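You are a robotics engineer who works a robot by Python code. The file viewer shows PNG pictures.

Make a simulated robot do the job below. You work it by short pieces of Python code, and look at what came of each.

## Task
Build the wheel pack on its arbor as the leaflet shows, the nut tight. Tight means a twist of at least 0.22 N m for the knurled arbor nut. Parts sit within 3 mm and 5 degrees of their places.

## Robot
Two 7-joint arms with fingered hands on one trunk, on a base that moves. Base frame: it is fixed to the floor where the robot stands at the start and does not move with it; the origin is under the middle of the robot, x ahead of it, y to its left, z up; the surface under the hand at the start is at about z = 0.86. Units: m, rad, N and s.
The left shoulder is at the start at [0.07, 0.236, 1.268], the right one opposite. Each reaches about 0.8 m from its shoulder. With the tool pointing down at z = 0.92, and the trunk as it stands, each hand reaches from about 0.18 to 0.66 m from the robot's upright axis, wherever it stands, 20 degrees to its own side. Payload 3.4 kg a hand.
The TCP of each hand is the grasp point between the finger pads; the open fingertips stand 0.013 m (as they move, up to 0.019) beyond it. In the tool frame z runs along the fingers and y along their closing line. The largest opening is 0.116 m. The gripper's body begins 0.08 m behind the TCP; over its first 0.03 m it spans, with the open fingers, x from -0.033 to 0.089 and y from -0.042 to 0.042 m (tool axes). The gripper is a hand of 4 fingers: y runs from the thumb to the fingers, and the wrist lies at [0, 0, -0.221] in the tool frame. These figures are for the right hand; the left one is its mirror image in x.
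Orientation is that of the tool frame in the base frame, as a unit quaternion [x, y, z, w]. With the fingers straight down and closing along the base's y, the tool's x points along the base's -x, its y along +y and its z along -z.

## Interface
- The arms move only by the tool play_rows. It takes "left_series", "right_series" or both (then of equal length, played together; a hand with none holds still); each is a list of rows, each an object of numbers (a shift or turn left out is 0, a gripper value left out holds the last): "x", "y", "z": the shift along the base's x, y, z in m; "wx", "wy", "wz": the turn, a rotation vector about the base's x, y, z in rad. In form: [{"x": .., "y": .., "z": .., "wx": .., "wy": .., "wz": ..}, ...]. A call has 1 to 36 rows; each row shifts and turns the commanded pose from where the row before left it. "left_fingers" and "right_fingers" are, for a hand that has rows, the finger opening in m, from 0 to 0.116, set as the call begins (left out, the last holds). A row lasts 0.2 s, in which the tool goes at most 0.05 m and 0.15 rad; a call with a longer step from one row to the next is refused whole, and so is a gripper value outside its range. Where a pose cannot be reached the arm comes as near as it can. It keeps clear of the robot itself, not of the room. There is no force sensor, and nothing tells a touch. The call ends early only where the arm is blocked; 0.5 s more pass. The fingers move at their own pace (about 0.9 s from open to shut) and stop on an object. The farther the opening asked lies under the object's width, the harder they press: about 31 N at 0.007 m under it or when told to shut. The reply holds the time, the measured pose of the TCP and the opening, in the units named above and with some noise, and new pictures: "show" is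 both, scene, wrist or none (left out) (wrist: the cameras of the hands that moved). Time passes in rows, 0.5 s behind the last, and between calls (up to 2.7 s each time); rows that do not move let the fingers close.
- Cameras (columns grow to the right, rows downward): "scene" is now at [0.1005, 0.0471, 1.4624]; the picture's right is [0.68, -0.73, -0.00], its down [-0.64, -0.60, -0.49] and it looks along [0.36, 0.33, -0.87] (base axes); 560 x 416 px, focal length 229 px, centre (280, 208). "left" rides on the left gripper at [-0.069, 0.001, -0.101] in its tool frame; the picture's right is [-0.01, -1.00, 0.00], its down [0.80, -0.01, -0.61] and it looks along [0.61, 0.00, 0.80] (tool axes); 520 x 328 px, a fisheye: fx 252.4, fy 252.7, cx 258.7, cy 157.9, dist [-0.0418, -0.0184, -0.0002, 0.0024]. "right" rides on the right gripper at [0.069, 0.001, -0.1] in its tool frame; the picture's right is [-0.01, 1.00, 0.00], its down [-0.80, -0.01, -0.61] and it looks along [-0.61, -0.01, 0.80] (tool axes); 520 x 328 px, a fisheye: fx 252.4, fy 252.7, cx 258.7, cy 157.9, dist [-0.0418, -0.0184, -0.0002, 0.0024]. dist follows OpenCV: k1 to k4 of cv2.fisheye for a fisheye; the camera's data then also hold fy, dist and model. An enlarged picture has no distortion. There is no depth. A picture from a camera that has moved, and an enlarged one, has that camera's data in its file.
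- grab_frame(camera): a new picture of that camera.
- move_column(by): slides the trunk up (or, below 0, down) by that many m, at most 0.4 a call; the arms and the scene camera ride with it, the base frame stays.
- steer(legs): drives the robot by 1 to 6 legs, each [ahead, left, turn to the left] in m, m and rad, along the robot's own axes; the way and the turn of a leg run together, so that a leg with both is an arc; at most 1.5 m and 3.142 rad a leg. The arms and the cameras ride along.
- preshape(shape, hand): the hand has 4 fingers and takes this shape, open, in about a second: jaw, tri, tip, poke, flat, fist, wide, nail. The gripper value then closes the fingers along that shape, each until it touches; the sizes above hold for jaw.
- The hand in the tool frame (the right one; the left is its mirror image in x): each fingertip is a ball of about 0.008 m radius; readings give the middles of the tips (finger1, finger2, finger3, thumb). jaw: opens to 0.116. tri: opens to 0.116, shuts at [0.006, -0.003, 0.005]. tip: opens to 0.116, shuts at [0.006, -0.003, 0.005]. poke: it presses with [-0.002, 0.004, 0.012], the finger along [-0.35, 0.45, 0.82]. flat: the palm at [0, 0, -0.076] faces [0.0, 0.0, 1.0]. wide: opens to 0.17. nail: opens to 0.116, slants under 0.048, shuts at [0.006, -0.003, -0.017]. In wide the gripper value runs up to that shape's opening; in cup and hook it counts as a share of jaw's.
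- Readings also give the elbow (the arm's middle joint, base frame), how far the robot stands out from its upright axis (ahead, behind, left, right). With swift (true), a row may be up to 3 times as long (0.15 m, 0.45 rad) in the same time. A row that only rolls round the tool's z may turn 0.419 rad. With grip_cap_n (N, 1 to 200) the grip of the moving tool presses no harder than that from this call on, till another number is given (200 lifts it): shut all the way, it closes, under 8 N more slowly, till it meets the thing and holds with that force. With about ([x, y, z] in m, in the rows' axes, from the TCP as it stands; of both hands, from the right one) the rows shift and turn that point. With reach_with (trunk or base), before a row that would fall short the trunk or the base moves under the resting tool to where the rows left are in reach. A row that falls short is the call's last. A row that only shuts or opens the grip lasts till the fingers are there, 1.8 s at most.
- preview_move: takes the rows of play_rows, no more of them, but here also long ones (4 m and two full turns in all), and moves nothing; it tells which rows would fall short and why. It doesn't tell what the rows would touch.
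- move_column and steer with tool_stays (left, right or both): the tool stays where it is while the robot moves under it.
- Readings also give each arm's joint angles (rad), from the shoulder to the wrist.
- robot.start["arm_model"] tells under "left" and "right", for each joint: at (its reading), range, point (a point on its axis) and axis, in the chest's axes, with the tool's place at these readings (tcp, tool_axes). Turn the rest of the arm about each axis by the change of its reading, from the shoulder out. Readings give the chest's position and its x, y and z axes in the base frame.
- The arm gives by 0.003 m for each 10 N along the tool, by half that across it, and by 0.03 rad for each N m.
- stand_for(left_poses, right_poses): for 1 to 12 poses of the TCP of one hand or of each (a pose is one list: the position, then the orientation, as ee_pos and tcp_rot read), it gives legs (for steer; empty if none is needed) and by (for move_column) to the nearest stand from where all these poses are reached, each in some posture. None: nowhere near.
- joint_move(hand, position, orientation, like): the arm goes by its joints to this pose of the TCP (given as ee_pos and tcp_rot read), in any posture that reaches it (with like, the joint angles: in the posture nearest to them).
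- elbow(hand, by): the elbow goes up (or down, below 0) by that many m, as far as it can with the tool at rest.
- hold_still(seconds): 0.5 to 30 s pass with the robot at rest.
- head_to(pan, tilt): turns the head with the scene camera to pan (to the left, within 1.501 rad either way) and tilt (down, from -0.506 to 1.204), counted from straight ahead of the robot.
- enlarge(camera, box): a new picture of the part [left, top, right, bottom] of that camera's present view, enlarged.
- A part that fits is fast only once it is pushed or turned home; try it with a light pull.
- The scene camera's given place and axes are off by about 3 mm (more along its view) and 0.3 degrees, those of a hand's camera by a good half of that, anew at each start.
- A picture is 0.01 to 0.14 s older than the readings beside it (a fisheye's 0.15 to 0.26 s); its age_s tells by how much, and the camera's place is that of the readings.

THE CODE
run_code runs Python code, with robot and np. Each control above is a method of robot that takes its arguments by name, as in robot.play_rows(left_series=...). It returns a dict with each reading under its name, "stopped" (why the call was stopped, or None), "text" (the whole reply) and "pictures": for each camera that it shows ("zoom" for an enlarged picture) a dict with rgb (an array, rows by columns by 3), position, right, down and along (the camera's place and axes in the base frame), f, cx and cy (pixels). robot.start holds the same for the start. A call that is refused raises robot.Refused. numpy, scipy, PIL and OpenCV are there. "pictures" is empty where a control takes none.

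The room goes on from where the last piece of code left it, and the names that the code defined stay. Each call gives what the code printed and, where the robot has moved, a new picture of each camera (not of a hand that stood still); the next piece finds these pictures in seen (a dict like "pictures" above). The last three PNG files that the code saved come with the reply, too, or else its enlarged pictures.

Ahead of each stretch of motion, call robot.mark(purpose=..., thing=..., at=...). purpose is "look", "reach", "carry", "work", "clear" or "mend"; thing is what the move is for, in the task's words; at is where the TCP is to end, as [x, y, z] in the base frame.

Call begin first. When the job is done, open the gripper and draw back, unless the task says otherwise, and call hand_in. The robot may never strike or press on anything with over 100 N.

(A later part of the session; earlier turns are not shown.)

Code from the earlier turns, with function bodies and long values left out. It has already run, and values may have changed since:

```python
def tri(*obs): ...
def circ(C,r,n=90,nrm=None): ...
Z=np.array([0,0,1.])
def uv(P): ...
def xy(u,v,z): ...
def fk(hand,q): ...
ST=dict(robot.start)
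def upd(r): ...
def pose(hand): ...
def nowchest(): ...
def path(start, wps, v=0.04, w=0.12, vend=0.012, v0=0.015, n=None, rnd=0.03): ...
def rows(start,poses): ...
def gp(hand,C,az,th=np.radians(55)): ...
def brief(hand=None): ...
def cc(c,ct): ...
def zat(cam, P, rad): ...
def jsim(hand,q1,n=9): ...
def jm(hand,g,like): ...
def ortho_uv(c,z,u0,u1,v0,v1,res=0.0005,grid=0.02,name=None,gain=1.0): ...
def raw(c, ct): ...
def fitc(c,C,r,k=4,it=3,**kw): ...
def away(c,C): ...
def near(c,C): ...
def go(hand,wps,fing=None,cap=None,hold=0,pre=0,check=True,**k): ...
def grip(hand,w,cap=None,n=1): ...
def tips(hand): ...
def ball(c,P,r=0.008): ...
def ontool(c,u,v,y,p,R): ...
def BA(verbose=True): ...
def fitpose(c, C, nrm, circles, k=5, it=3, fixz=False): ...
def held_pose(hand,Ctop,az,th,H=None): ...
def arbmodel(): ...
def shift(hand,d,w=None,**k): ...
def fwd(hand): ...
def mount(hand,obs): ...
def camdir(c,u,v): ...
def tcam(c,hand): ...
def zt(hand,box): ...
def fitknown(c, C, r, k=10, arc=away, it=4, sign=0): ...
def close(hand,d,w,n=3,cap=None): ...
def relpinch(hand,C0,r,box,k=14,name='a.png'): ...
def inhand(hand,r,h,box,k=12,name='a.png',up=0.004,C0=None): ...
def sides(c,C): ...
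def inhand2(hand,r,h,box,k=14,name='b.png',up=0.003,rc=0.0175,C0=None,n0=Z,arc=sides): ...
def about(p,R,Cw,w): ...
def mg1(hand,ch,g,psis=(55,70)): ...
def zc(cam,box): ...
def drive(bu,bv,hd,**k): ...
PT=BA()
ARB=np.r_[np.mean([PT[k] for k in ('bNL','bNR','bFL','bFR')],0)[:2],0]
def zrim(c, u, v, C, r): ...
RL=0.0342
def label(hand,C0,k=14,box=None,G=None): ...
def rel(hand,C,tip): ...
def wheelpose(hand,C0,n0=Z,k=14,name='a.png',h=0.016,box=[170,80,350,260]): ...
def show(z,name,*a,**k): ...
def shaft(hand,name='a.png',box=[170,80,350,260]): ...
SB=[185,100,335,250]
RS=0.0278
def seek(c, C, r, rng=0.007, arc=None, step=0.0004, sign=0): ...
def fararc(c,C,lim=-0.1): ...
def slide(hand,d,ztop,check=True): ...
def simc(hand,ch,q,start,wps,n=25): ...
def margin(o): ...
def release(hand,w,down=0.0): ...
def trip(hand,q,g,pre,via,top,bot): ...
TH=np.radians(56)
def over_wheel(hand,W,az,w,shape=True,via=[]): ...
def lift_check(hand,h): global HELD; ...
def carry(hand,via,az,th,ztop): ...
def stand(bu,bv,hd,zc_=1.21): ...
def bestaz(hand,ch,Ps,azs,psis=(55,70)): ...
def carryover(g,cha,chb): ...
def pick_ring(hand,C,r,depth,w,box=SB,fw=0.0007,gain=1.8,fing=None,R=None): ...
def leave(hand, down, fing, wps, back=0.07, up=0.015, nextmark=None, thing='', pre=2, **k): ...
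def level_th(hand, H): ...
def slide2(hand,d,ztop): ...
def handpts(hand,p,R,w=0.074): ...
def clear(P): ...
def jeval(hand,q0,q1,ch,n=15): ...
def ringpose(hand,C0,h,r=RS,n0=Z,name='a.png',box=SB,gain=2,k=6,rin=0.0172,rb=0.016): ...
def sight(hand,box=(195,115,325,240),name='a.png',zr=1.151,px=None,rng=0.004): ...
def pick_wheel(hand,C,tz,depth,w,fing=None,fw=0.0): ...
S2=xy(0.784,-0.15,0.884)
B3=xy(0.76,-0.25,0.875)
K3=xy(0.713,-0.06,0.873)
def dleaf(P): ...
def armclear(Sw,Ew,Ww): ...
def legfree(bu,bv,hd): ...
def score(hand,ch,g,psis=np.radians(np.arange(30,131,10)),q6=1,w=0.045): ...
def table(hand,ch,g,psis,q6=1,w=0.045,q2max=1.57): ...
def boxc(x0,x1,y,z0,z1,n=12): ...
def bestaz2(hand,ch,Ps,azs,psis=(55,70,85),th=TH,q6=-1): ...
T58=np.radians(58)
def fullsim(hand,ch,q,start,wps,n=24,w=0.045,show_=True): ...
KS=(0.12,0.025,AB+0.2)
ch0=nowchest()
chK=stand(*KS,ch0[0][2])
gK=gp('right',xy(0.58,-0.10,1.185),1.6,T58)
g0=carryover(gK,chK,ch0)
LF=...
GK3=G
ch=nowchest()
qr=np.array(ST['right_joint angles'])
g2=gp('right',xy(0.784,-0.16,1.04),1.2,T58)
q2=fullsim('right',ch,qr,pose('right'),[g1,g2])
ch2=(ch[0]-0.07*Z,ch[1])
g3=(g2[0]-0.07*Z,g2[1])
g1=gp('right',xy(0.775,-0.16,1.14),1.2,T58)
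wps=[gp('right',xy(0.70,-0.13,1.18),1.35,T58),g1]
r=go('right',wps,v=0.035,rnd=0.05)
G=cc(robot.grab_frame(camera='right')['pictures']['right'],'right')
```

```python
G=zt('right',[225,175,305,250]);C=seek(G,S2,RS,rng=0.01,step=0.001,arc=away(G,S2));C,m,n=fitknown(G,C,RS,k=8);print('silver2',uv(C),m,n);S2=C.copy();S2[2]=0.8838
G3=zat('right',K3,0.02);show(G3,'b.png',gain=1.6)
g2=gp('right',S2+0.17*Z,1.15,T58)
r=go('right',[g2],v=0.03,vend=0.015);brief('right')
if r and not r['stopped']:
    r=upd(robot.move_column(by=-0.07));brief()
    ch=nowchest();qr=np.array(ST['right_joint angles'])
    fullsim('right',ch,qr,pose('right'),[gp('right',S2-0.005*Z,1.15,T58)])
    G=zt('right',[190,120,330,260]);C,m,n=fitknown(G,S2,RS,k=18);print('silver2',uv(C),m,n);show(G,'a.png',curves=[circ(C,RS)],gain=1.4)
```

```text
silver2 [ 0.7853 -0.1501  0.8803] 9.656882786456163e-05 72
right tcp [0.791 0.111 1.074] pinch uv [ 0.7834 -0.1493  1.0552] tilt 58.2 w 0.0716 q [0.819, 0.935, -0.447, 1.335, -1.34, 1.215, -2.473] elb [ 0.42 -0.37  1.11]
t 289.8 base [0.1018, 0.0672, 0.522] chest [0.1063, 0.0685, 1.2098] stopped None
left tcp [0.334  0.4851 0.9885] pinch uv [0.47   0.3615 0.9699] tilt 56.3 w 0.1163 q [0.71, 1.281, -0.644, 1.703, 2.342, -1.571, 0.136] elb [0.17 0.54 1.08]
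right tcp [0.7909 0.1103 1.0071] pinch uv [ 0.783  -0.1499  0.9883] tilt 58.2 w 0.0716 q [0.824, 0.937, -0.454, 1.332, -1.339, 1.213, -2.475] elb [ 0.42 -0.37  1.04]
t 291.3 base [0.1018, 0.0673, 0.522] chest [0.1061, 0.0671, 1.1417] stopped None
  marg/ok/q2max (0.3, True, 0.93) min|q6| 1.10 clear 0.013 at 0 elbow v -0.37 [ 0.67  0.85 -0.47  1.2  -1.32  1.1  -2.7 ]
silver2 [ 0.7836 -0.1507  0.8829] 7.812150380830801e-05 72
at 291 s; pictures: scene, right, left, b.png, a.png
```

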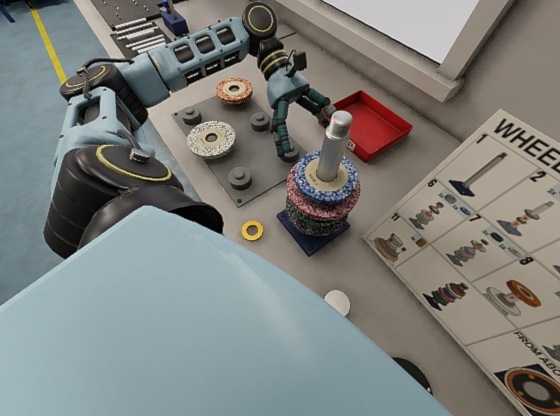

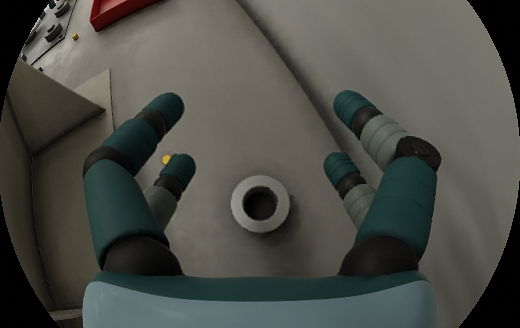

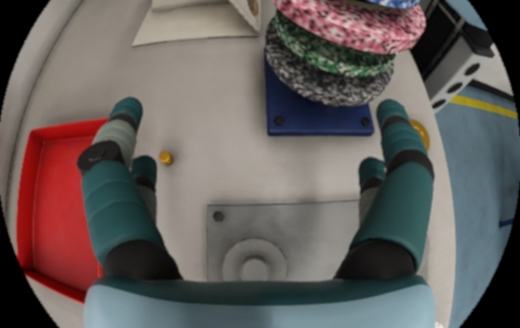

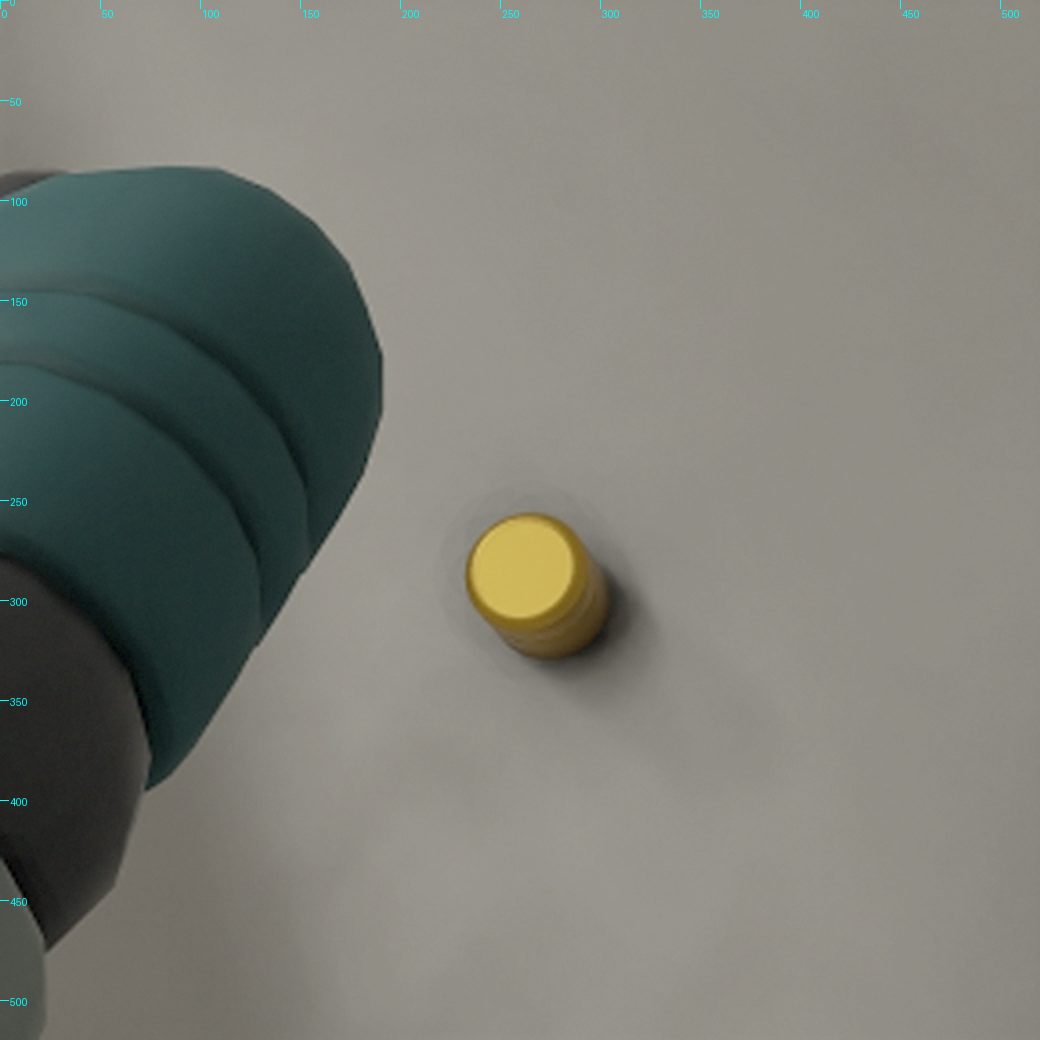

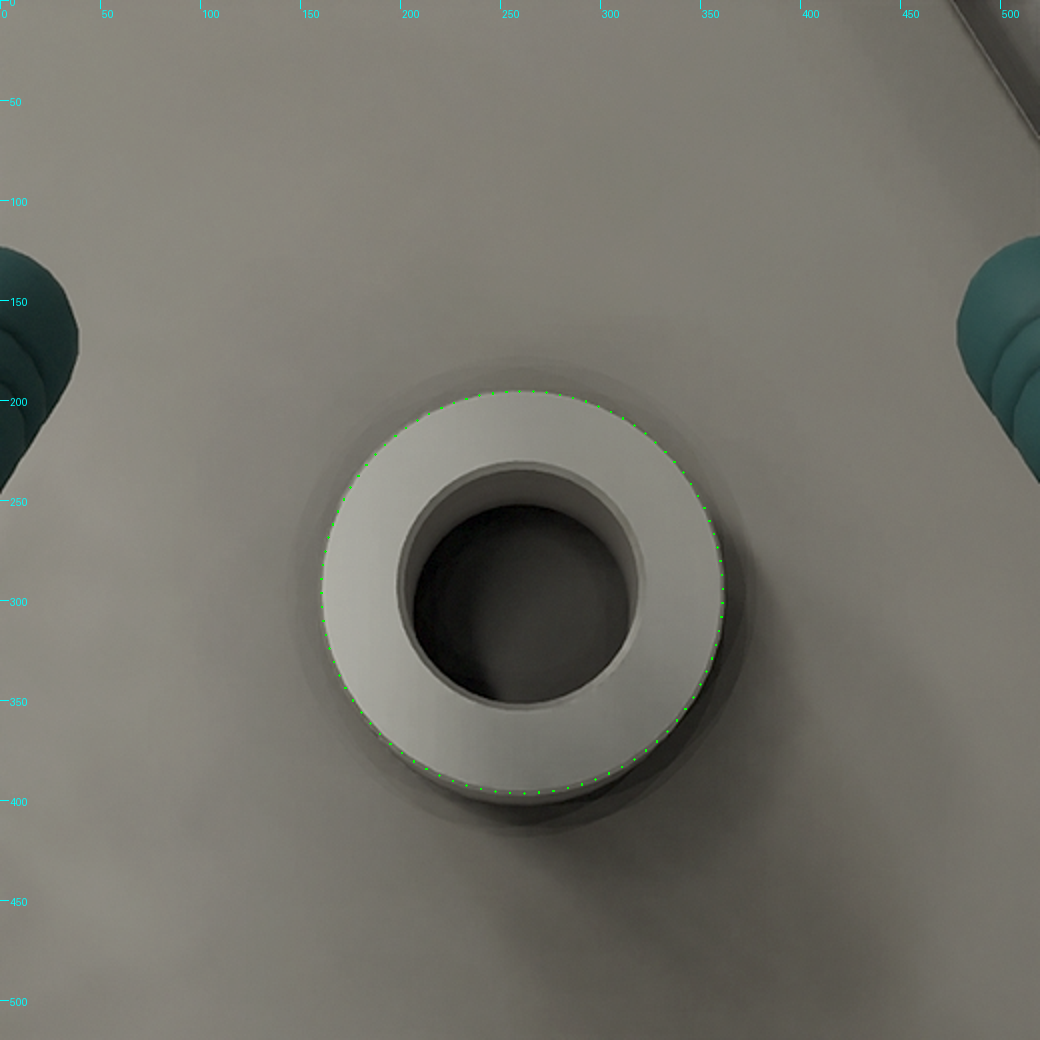

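```python
P,e=tri((GK3,258,288),(G3,262,284));print('cap3 top',uv(P),np.round(e,4));K3=P.copy()
Cc=pick_ring('right',C,RS,0.006,0.038,gain=1.3);brief('right')
if Cc is not None:
    robot.mark(purpose='carry',thing='silver spacer',at=gp('right',ARB+1.056*Z,1.7,T58)[0].tolist())
    shift('right',0.03*Z,v=0.013,v0=0.004,vend=0.012);print(ST['right_grip_width'],ST['right_fingertips'])
    HELD=inhand('right',RS,0.023,SB,name='b.png',up=0.006)
```

```text
cap3 top [ 0.7115 -0.0676  0.878 ] [0.0006 0.0006]
part rel pinch: fwd 1.9 right 0.6 up 5.7 mm [ 0.7857 -0.1501  0.8802]
closed 0.0404 [[0.0184, 0.0199, 0.0034], [-0.019, 0.0346, 0.0055], [-0.0185, -0.0342, 0.0053], [0.0187, -0.0237, 0.0041]]
right tcp [0.7935 0.1113 0.8933] pinch uv [ 0.7858 -0.1498  0.8745] tilt 58.1 w 0.0404 q [0.648, 0.857, -0.459, 1.215, -1.314, 1.089, -2.712] elb [ 0.41 -0.36  1.01]
t 294.7 base [0.1018, 0.0672, 0.522] chest [0.1061, 0.0669, 1.1417] stopped None
0.0411 [[0.0193, 0.0266, 0.0048], [-0.0191, 0.0325, 0.0062], [-0.0184, -0.0333, 0.0061], [0.0188, -0.0279, 0.0037]]
held: fwd 1.1 right 0.1 up 8.5 mm; res 0.06
at 296 s; pictures: scene, right, a.png, b.png
```

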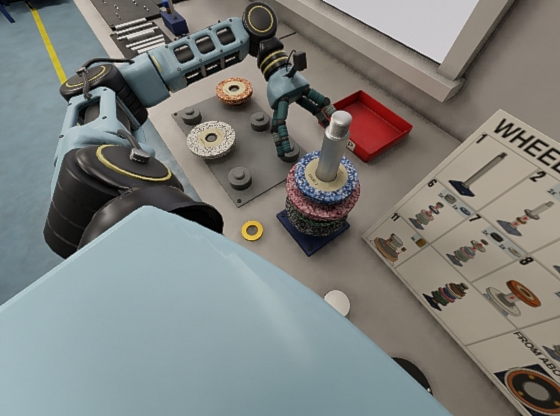

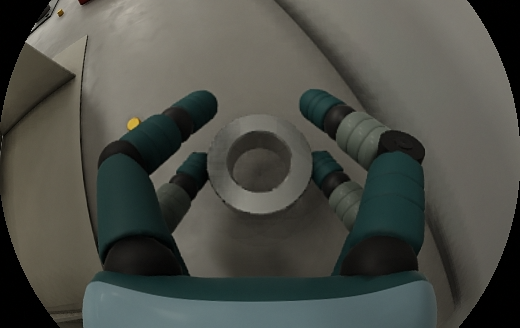

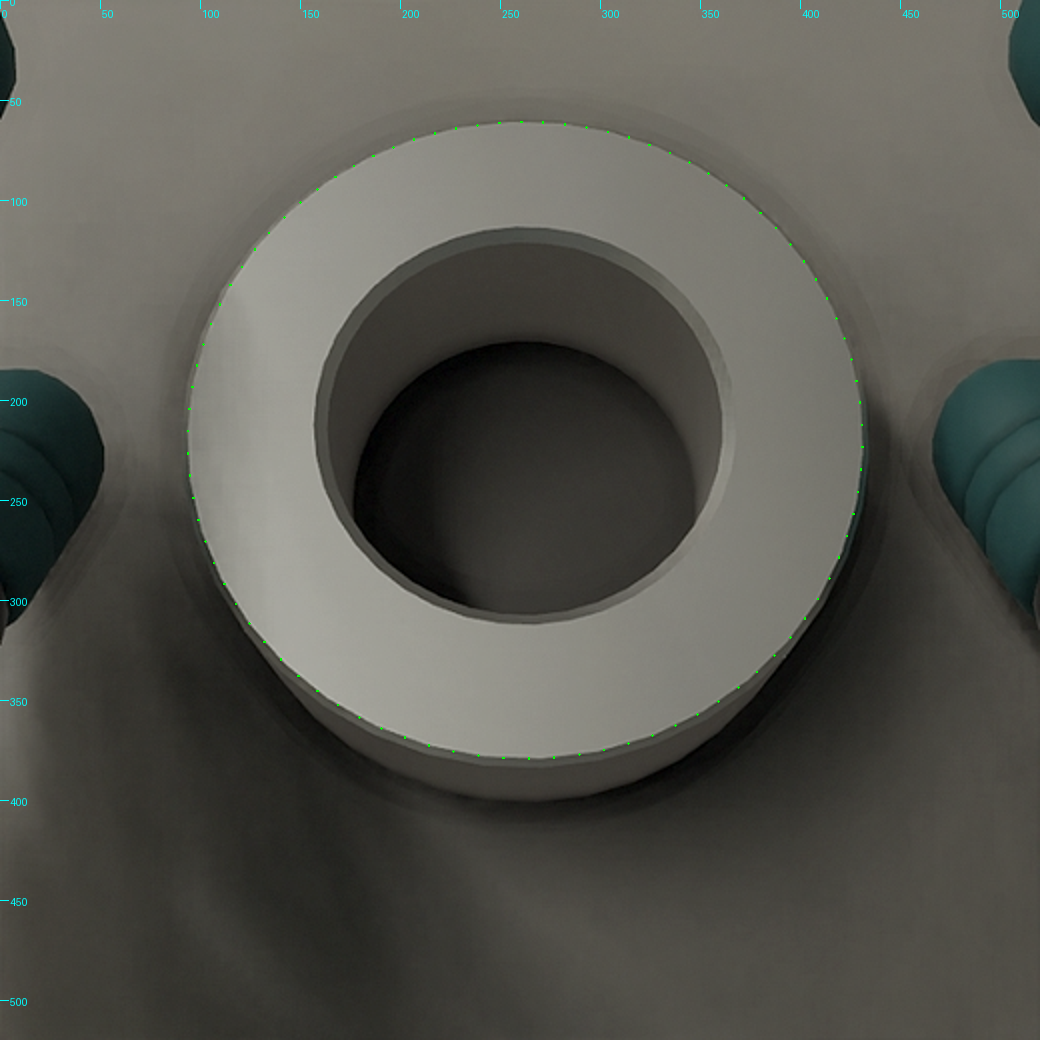

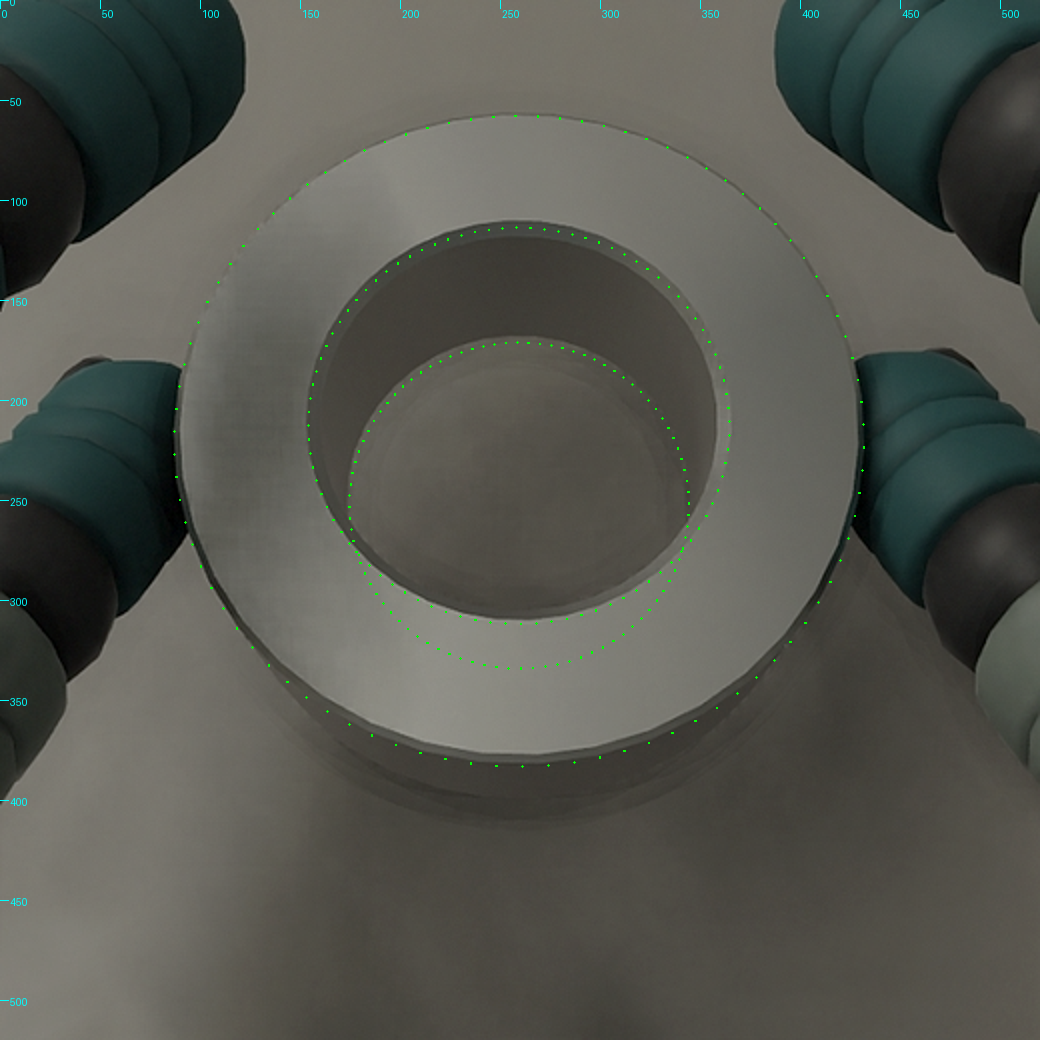

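```python
ch=nowchest();qr=np.array(ST['right_joint angles']);ql=np.array(ST['left_joint angles'])
for by in (0.10,0.14):
    c2=(ch[0]+by*Z,ch[1]);p,R=pose('right');st=(p+by*Z,R);print('by',by)
    for azp in (1.6,1.9):
        via=[(xy(0.77,-0.14,1.19),1.25),(xy(0.60,-0.02,1.205),1.5),(xy(0.44,0.17,1.2),azp-0.05)]
        top=held_pose('right',ARB+1.185*Z,azp,T58)
        q2=fullsim('right',c2,qr,st,[held_pose('right',P,a,T58) for P,a in via]+[top],n=30);q3=fullsim('right',c2,q2,top,[held_pose('right',ARB+1.062*Z,azp,T58)],n=8)
    print('B3',bestaz2('right',c2,[B3-0.004*Z],np.arange(0.4,1.6,0.1),(55,75),T58,1),'wh',bestaz2('left',c2,[PT['white']-0.007*Z],np.arange(-2,1.5,0.1),(55,75)),'or',bestaz2('left',c2,[PT['orange']-0.007*Z],np.arange(-2,1.5,0.1),(55,75)),
      'plL',bestaz2('left',c2,[ARB+1.065*Z,ARB+1.17*Z],np.arange(-2.6,0,0.1),(55,75)))
```

```text
by 0.1
  marg/ok/q2max (0.18, True, 1.02) min|q6| 1.13 clear 0.011 at 0 elbow v -0.39 [ 1.22  0.29 -1.05  2.24 -2.01  1.16 -1.15]
  marg/ok/q2max (0.24, True, 0.42) min|q6| 0.95 clear 0.053 at 4 elbow v -0.23 [ 0.97  0.42 -1.29  2.26 -2.3   0.95 -1.24]
  marg/ok/q2max (0.34, True, 1.02) min|q6| 1.13 clear 0.011 at 0 elbow v -0.39 [ 1.18  0.28 -0.99  2.07 -1.65  1.14 -1.64]
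  marg/ok/q2max (0.41, True, 0.39) min|q6| 0.96 clear 0.052 at 4 elbow v -0.23 [ 0.93  0.39 -1.17  2.09 -1.83  0.96 -1.82]
B3 (0.34, 0.7) wh (0.34, -0.8) or (0.78, 0.0) plL (0.34, -1.8)
by 0.14
  marg/ok/q2max (0.14, True, 1.05) min|q6| 1.11 clear 0.033 at 0 elbow v -0.39 [ 1.07  0.31 -1.08  2.27 -2.13  1.16 -1.21]
  marg/ok/q2max (0.24, True, 0.43) min|q6| 0.90 clear 0.072 at 1 elbow v -0.24 [ 0.82  0.43 -1.3   2.22 -2.38  0.9  -1.34]
  marg/ok/q2max (0.31, True, 1.05) min|q6| 1.12 clear 0.033 at 0 elbow v -0.39 [ 1.06  0.3  -1.02  2.1  -1.74  1.12 -1.69]
  marg/ok/q2max (0.41, True, 0.4) min|q6| 0.92 clear 0.072 at 1 elbow v -0.23 [ 0.82  0.4  -1.19  2.06 -1.88  0.92 -1.91]
B3 (0.26, 0.6) wh (0.42, -0.7) or (0.82, 0.1) plL (0.34, -1.8)
at 296 s; pictures: none, as the robot has not moved
```

```python
r=upd(robot.move_column(by=0.12));brief('right')
if not r['stopped']:
    r=carry('right',[(xy(0.77,-0.14,1.19),1.25),(xy(0.60,-0.02,1.205),1.55),(xy(0.44,0.17,1.2),1.85)],1.9,T58,1.186)
    HELD=inhand('right',RS,0.023,SB,name=None,up=0.008)
    d=sight('right');print(d)
```

```text
right tcp [0.7943 0.1122 1.0413] pinch uv [ 0.7868 -0.1492  1.0225] tilt 58.1 w 0.0415 q [0.682, 0.885, -0.457, 1.258, -1.321, 1.112, -2.646] elb [ 0.4  -0.36  1.13]
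t 298.4 base [0.1018, 0.0673, 0.522] chest [0.1069, 0.0682, 1.2613] stopped None
right tcp [0.3018 0.353  1.1969] pinch uv [0.3996 0.2343 1.1782] tilt 57.8 w 0.0415 q [1.119, 0.309, -0.997, 2.112, -1.688, 1.133, -1.651] elb [ 0.49 -0.2   1.16]
t 303.1 base [0.1018, 0.0672, 0.522] chest [0.1052, 0.0696, 1.2605] stopped None
held: fwd 1.7 right 0.1 up 6.9 mm; res 0.09
arbor rel bore: fwd 1.9 right -0.1 mm, part top above rim 34.1 mm; r 12.0 res 0.12 n 64 [0.3984 0.2377 1.151 ]
[-0.00121932  0.00150399 -0.        ]
at 303 s; pictures: scene, right, left, a.png
```

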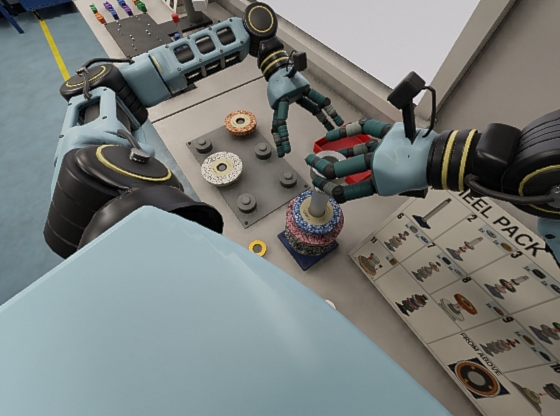

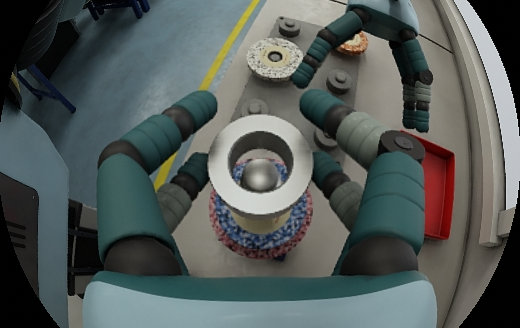

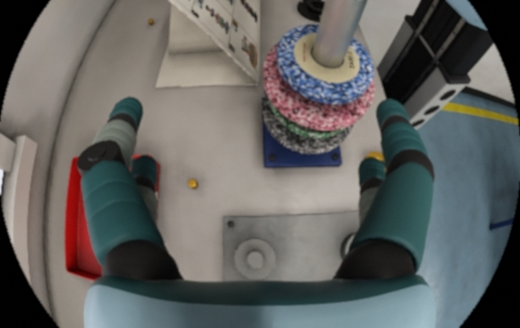

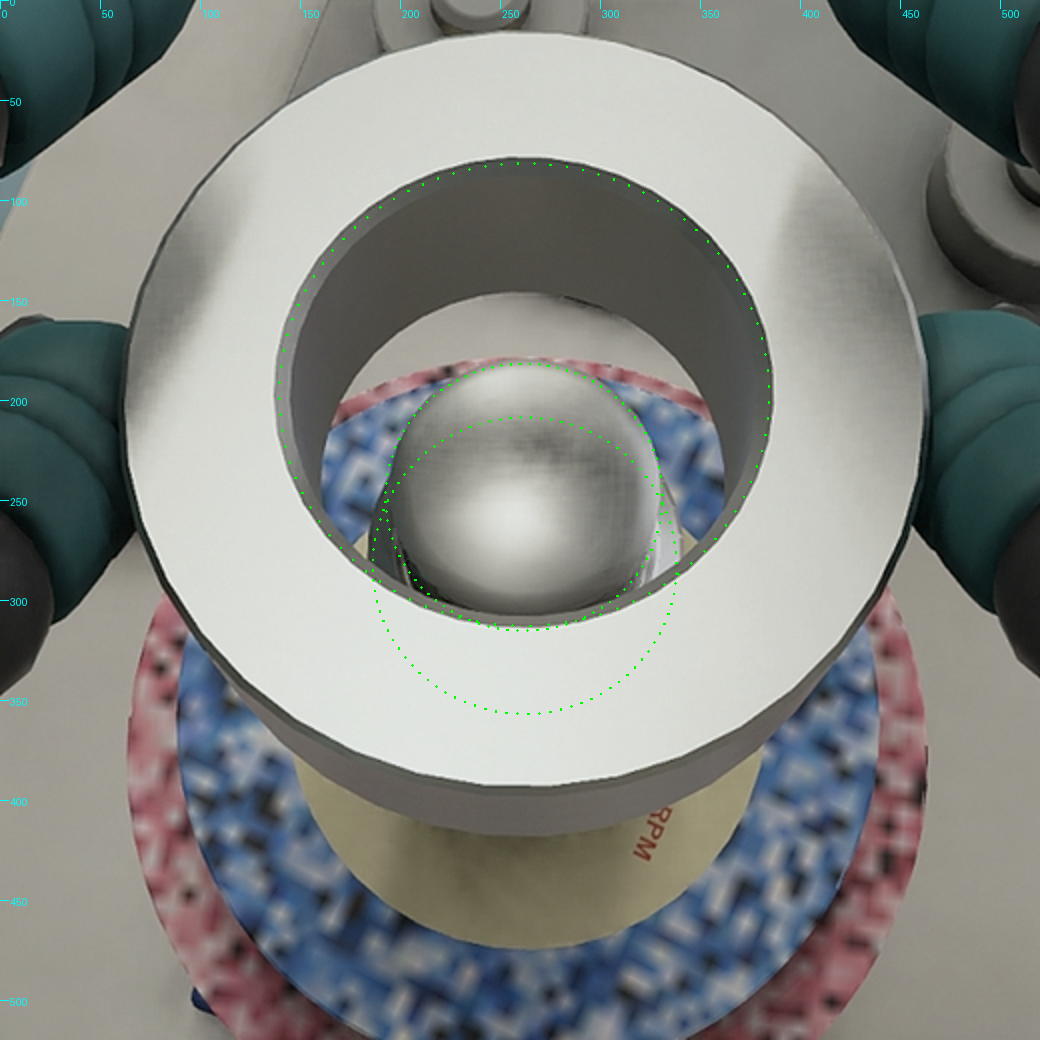

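```python
r=slide('right',d,1.063);brief('right')
G=zt('right',SB);p,R=pose('right');C=p+R@HELD['c'];show(G,'b.png',curves=[circ(C,RS),circ(C,0.017)],gain=1.3)
G=zat('left',ARB+1.045*Z,0.06);show(G,'a.png',curves=[circ(ARB+1.0625*Z,RS),circ(ARB+1.039*Z,RS),circ(ARB+1.039*Z,0.05)])
```

```text
part top at [0.3973 0.2376 1.0654] None
right tcp [0.2995 0.354  1.0772] pinch uv [0.3977 0.236  1.0585] tilt 57.8 w 0.0415 q [0.887, 0.407, -1.182, 2.096, -1.852, 0.941, -1.847] elb [ 0.45 -0.23  1.1 ]
t 305.7 base [0.1018, 0.0672, 0.522] chest [0.106, 0.0677, 1.2606] stopped None
at 306 s; pictures: scene, right, b.png, a.png
```

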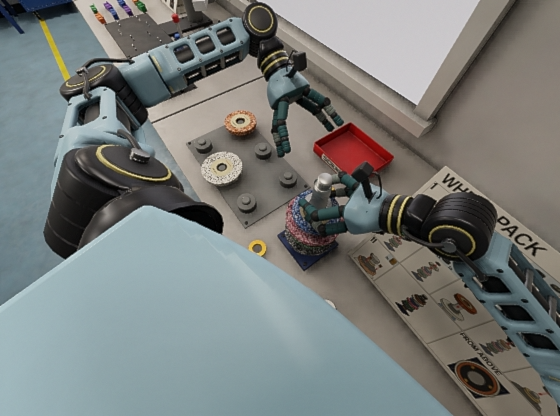

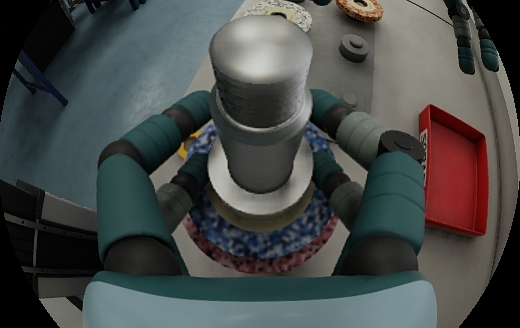

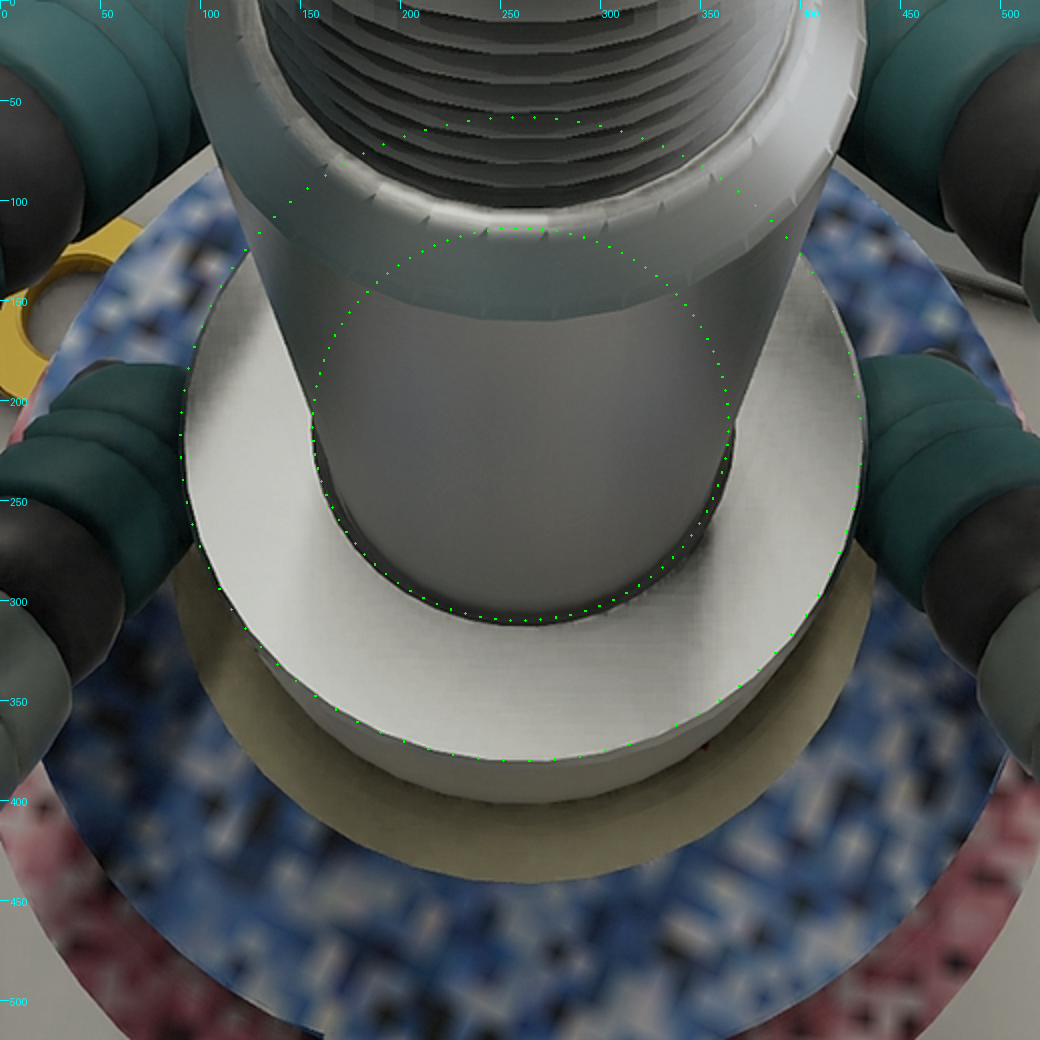

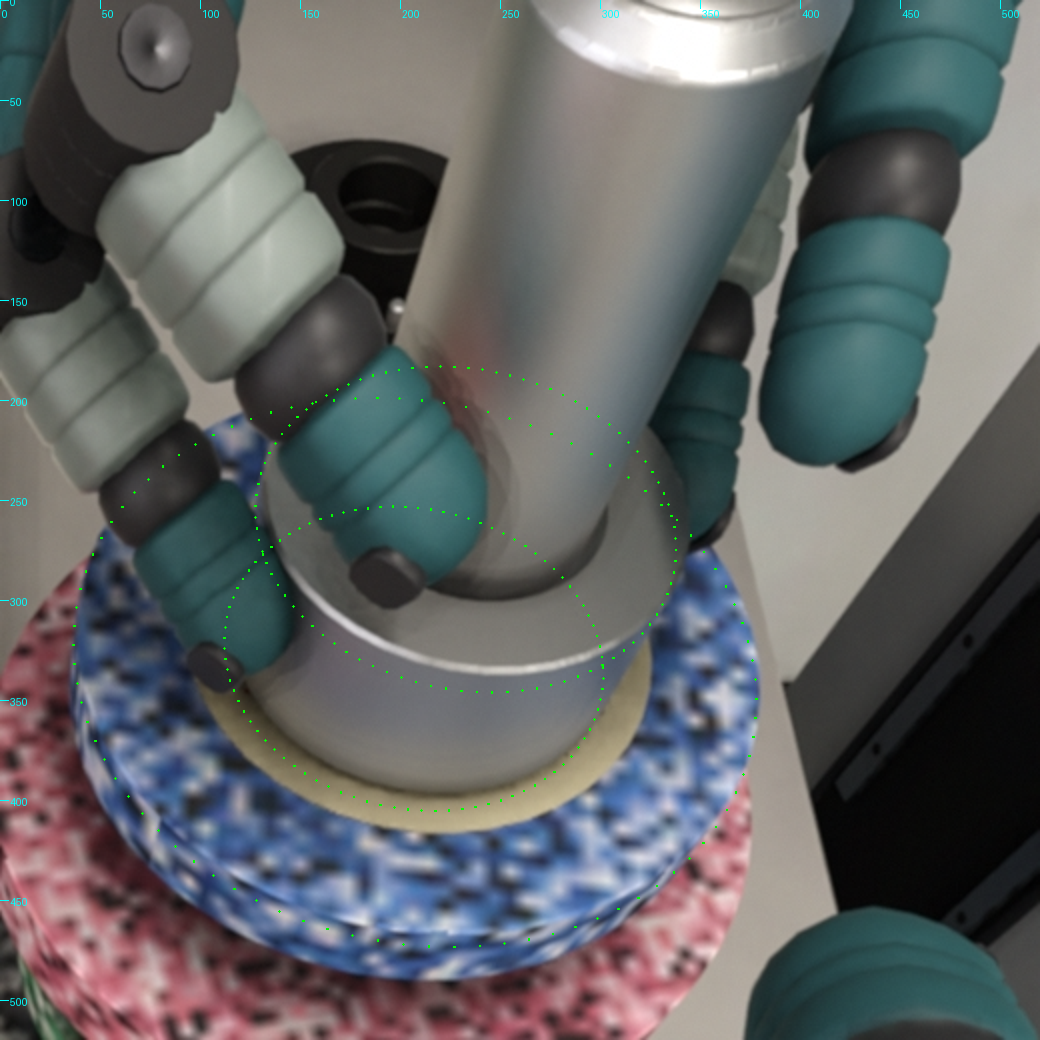

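```python
ch=nowchest();p,R=pose('right');f,rt=fwd('right');gw=gp('right',xy(0.47,0.06,1.165),1.75,T58)
fullsim('right',ch,np.array(ST['right_joint angles']),(p,R),[(p-0.07*f+0.015*Z,R),gw])
leave('right',0.001,0.072,[gw],thing='silver spacer')
G=zat('left',ARB+1.045*Z,0.06);show(G,'a.png',curves=[circ(ARB+1.064*Z,RS),circ(ARB+1.0405*Z,RS),circ(ARB+1.0405*Z,0.05)])
ql=np.array(ST['left_joint angles']);W=PT['white']
for az,azp in ((-0.5,-1.5),(-0.75,-1.7),(-1.0,-1.8)):
    print(az,azp);g=gp('left',W-0.007*Z,az,TH)
    q1=fullsim('left',ch,ql,pose('left'),[gp('left',xy(0.40,0.49,0.98),(az-1.6)/2+0.1,TH),gp('left',W+0.03*Z,az,TH),g])
    top=gp('left',ARB+1.167*Z,azp,TH)
    q2=fullsim('left',ch,q1,g,[gp('left',W+0.03*Z,az,TH),gp('left',xy(0.39,0.46,1.03),(2*az+azp)/3,TH),gp('left',xy(0.405,0.345,1.175),azp+0.15,TH),top])
    q3=fullsim('left',ch,q2,top,[gp('left',ARB+1.07*Z,azp,TH)],n=8)
```

```text
marg/ok/q2max (0.17, True, 1.03) min|q6| 0.94 clear 0.066 at 0 elbow v -0.38 [ 0.89  1.03 -0.69  2.34 -1.24  1.06 -2.  ]
right tcp [0.4241 0.2073 1.1851] pinch uv [0.4689 0.0572 1.1664] tilt 57.8 w 0.0716 q [0.876, 1.047, -0.672, 2.349, -1.222, 1.059, -2.011] elb [ 0.41 -0.39  1.18]
t 311.5 base [0.1018, 0.0673, 0.522] chest [0.1057, 0.0683, 1.2618] stopped None
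-0.5 -1.5
  marg/ok/q2max (0.03, True, 2.05) min|q6| 0.85 clear 0.191 at 7 elbow v 0.50 [ 1.62  2.04 -2.32  1.62  2.83 -0.85 -0.46]
  marg/ok/q2max (0.05, True, 2.11) min|q6| 0.85 clear 0.160 at 23 elbow v 0.49 [ 1.48  1.57 -1.29  2.32  2.52 -1.15  0.5 ]
  marg/ok/q2max (0.18, True, 1.59) min|q6| 0.98 clear 0.109 at 7 elbow v 0.55 [ 1.3   1.57 -1.48  2.32  2.39 -0.98  0.26]
-0.75 -1.7
  marg/ok/q2max (0.03, True, 1.89) min|q6| 1.09 clear 0.191 at 9 elbow v 0.52 [ 1.66  1.88 -2.37  1.44  2.83 -1.09 -0.57]
  marg/ok/q2max (0.06, True, 1.98) min|q6| 1.09 clear 0.160 at 23 elbow v 0.51 [ 1.68  1.44 -1.52  2.2   2.58 -1.29  0.36]
  marg/ok/q2max (0.3, True, 1.45) min|q6| 1.14 clear 0.109 at 7 elbow v 0.55 [ 1.51  1.44 -1.67  2.2   2.44 -1.14  0.14]
-1.0 -1.8
  marg/ok/q2max (0.03, False, 1.74) min|q6| 1.24 clear 0.191 at 11 elbow v 0.54 [ 1.79  1.71 -2.54  1.25  2.83 -1.3  -0.69]
  marg/ok/q2max (0.08, True, 1.87) min|q6| 1.31 clear 0.160 at 23 elbow v 0.53 [ 1.92  1.37 -1.79  2.14  2.63 -1.34  0.26]
  marg/ok/q2max (0.24, True, 1.38) min|q6| 1.19 clear 0.109 at 7 elbow v 0.55 [ 1.75  1.36 -1.92  2.14  2.5  -1.19  0.05]
at 312 s; pictures: scene, right, a.png
```

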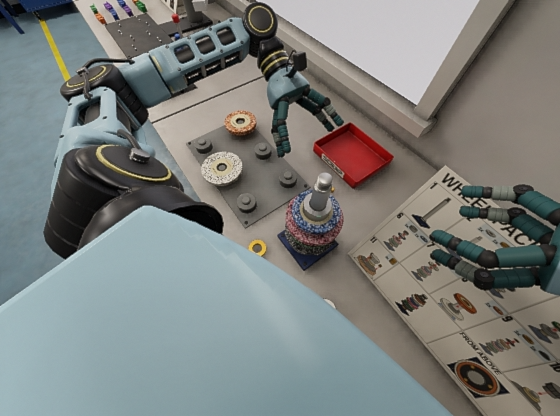

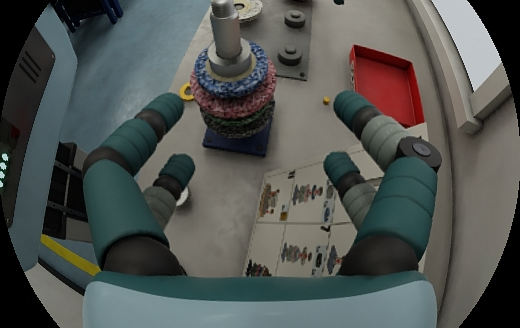

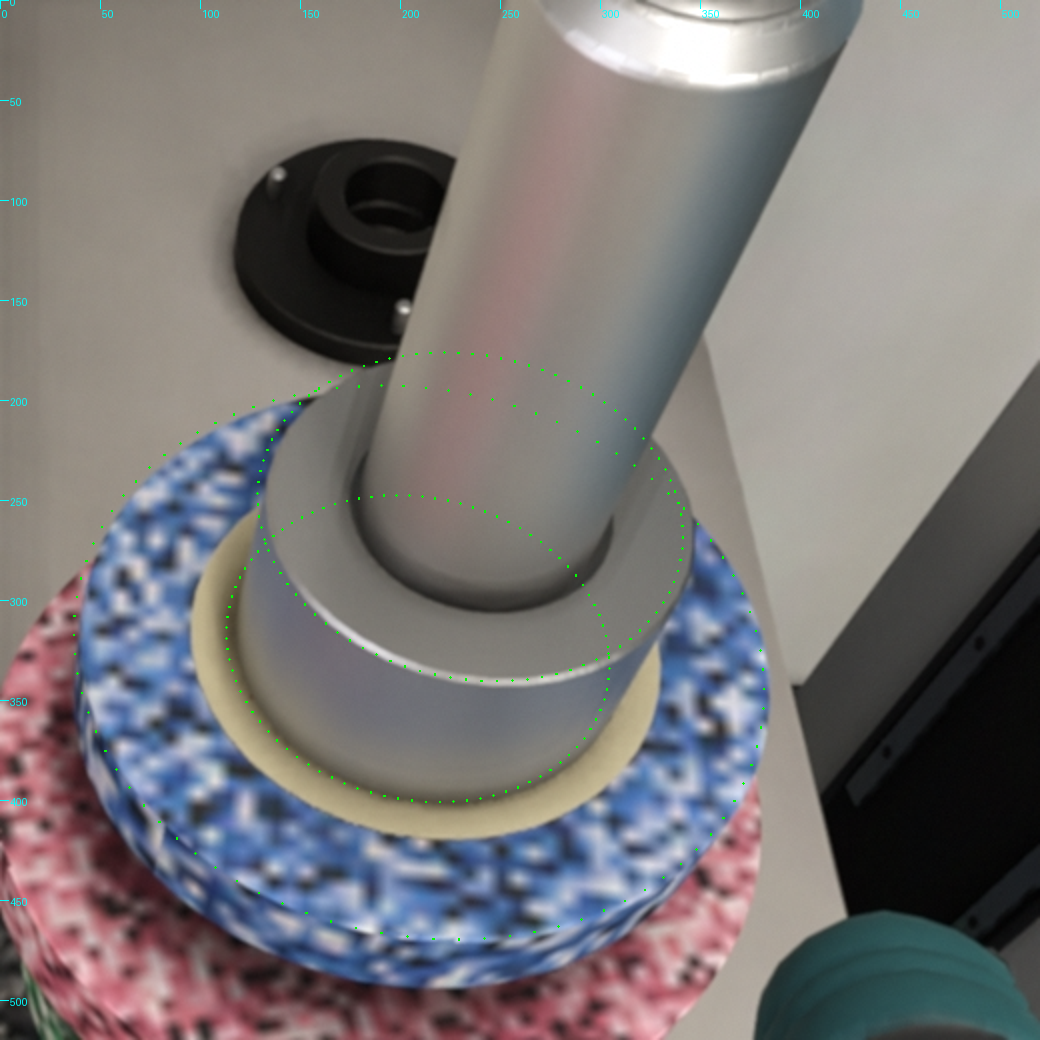

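```python
brief('left')
for psi in (35,45,55):
    t=table('left',ch,pose('left'),[psi],q6=-1);q0=t[0][0];print('psi',psi,q0.round(2),uv(t[4][0]).round(3))
    for az,azp in ((-0.3,-1.6),(-0.6,-1.7)):
        g=gp('left',W-0.007*Z,az,TH)
        q1=fullsim('left',ch,q0,pose('left'),[gp('left',xy(0.43,0.47,0.97),-0.95,TH),gp('left',W+0.03*Z,az,TH),g])
        top=gp('left',ARB+1.167*Z,azp,TH)
        q2=fullsim('left',ch,q1,g,[gp('left',W+0.03*Z,az,TH),gp('left',xy(0.43,0.44,0.99),-0.95,TH),gp('left',xy(0.43,0.36,1.16),azp+0.2,TH),top])
        q3=fullsim('left',ch,q2,top,[gp('left',ARB+1.07*Z,azp,TH)],n=8)
```

```text
left tcp [0.3333 0.4866 1.108 ] pinch uv [0.4698 0.3631 1.0894] tilt 56.3 w 0.1163 q [0.71, 1.279, -0.646, 1.702, 2.34, -1.571, 0.136] elb [0.17 0.55 1.2 ]
t 311.5 base [0.1018, 0.0673, 0.522] chest [0.1057, 0.0683, 1.2618] stopped None
psi 35 [ 0.43  0.73  0.07  1.69  1.88 -2.02  0.4 ] [0.214 0.476 1.087]
  marg/ok/q2max (0.03, True, 0.79) min|q6| 1.42 clear 0.082 at 23 elbow v 0.35 [-0.53  0.29  0.99  1.77  1.54 -1.42  0.22]
  marg/ok/q2max (0.2, True, 0.93) min|q6| 1.43 clear 0.084 at 0 elbow v 0.35 [ 0.38  0.88  0.03  2.26  2.12 -1.67  0.85]
  marg/ok/q2max (0.24, True, 0.88) min|q6| 1.63 clear 0.109 at 7 elbow v 0.48 [ 0.04  0.83  0.05  2.26  1.91 -1.63  0.58]
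  marg/ok/q2max (0.03, True, 0.79) min|q6| 1.62 clear 0.096 at 23 elbow v 0.40 [-0.47  0.48  0.93  1.55  1.64 -1.62  0.02]
  marg/ok/q2max (0.15, True, 0.93) min|q6| 1.63 clear 0.097 at 0 elbow v 0.40 [ 0.46  0.85 -0.04  2.2   2.14 -1.74  0.8 ]
  marg/ok/q2max (0.27, True, 0.85) min|q6| 1.69 clear 0.109 at 7 elbow v 0.48 [ 0.13  0.82 -0.03  2.2   1.94 -1.69  0.53]
psi 45 [ 0.42  0.86 -0.03  1.69  1.98 -1.9   0.36] [0.199 0.498 1.109]
  marg/ok/q2max (0.12, True, 0.91) min|q6| 1.32 clear 0.099 at 23 elbow v 0.36 [-0.62  0.35  0.94  1.77  1.64 -1.32  0.22]
  marg/ok/q2max (0.26, True, 1.11) min|q6| 1.33 clear 0.101 at 0 elbow v 0.36 [ 0.38  1.08 -0.04  2.26  2.22 -1.52  0.75]
  marg/ok/q2max (0.24, True, 1.08) min|q6| 1.44 clear 0.109 at 7 elbow v 0.51 [ 0.04  1.04 -0.03  2.26  2.03 -1.44  0.51]
  marg/ok/q2max (0.11, True, 0.9) min|q6| 1.53 clear 0.111 at 23 elbow v 0.41 [-0.55  0.54  0.88  1.55  1.73 -1.53  0.01]
  marg/ok/q2max (0.27, True, 1.1) min|q6| 1.54 clear 0.112 at 0 elbow v 0.41 [ 0.48  1.01 -0.13  2.2   2.23 -1.62  0.71]
  marg/ok/q2max (0.3, True, 1.01) min|q6| 1.54 clear 0.109 at 7 elbow v 0.51 [ 0.16  1.   -0.12  2.2   2.04 -1.54  0.46]
psi 55 [ 0.44  1.   -0.16  1.69  2.09 -1.79  0.3 ] [0.187 0.516 1.135]
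  marg/ok/q2max (0.23, True, 1.1) min|q6| 1.17 clear 0.129 at 23 elbow v 0.38 [-0.77  0.46  0.88  1.77  1.79 -1.17  0.2 ]
  marg/ok/q2max (0.15, True, 1.76) min|q6| 1.14 clear 0.131 at 0 elbow v 0.38 [-0.19  1.76  0.3   2.26  2.71 -1.14  0.27]
  marg/ok/q2max (0.17, True, 1.8) min|q6| 0.95 clear 0.109 at 7 elbow v 0.54 [-0.48  1.8   0.24  2.26  2.63 -0.95  0.02]
  marg/ok/q2max (0.23, True, 1.09) min|q6| 1.41 clear 0.137 at 23 elbow v 0.43 [-0.68  0.64  0.82  1.55  1.88 -1.41 -0.02]
  marg/ok/q2max (0.03, True, 1.89) min|q6| 1.17 clear 0.139 at 0 elbow v 0.43 [-0.29  1.89  0.36  2.2   2.83 -1.17  0.1 ]
  marg/ok/q2max (0.04, True, 1.92) min|q6| 0.99 clear 0.109 at 7 elbow v 0.54 [-0.58  1.92  0.31  2.2   2.75 -0.99 -0.13]
at 312 s; pictures: none, as the robot has not moved
```

```python
az=-0.55;g=gp('left',W+0.06*Z,az,TH);t=table('left',ch,g,[42],q6=-1);q1=t[0][0];ql=np.array(ST['left_joint angles'])
c,dev,sink,L,T=jeval('left',ql,q1,ch,n=15);print(q1.round(2),c,dev,sink,L);print([uv(x).round(2).tolist() for x in T[::2]])
if c>0.02 and dev<0.15 and sink<0.02:
    robot.mark(purpose='reach',thing='white wheel',at=gp('left',W-0.007*Z,az,TH)[0].tolist())
    r=jm('left',g,q1);brief('left')
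    C,G=label('left',W,k=18);show(G,'b.png',curves=[circ(C,RL)]);print('wheel',uv(C),'known',uv(W))
```

```text
[-0.5   0.48  1.05  1.75  1.68 -1.66  0.24] 0.018564626633734302 0.04865238671194678 0.0 0.334952069256722
[[0.47, 0.35, 1.11], [0.48, 0.34, 1.11], [0.49, 0.35, 1.11], [0.49, 0.37, 1.1], [0.48, 0.4, 1.08], [0.46, 0.45, 1.05], [0.41, 0.51, 1.02], [0.33, 0.56, 0.98]]
at 312 s; pictures: none, as the robot has not moved
```

```python
print([round(float(clear(handpts('left',ch[1]@fk('left',ql+t*(q1-ql))[0]+ch[0],ch[1]@fk('left',ql+t*(q1-ql))[1]))),3) for t in np.linspace(0,1,11)])
robot.mark(purpose='reach',thing='white wheel',at=gp('left',W-0.007*Z,az,TH)[0].tolist())
r=jm('left',g,q1);brief('left')
C,G=label('left',W,k=18);show(G,'b.png',curves=[circ(C,RL)]);print('wheel',uv(C),'known',uv(W))
```

```text
[0.029, 0.021, 0.018, 0.021, 0.03, 0.045, 0.064, 0.089, 0.104, 0.082, 0.062]
left tcp [0.1343 0.6386 0.9813] pinch uv [0.3233 0.5671 0.9627] tilt 56.1 w 0.1163 q [-0.501, 0.482, 1.047, 1.751, 1.677, -1.667, 0.241] elb [0.02 0.4  1.05]
t 315.0 base [0.1018, 0.0672, 0.522] chest [0.1044, 0.0671, 1.2596] stopped None
wheel [0.3213 0.5656 0.9084] known [0.3238 0.5666 0.9024]
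at 315 s; pictures: scene, left, b.png
```

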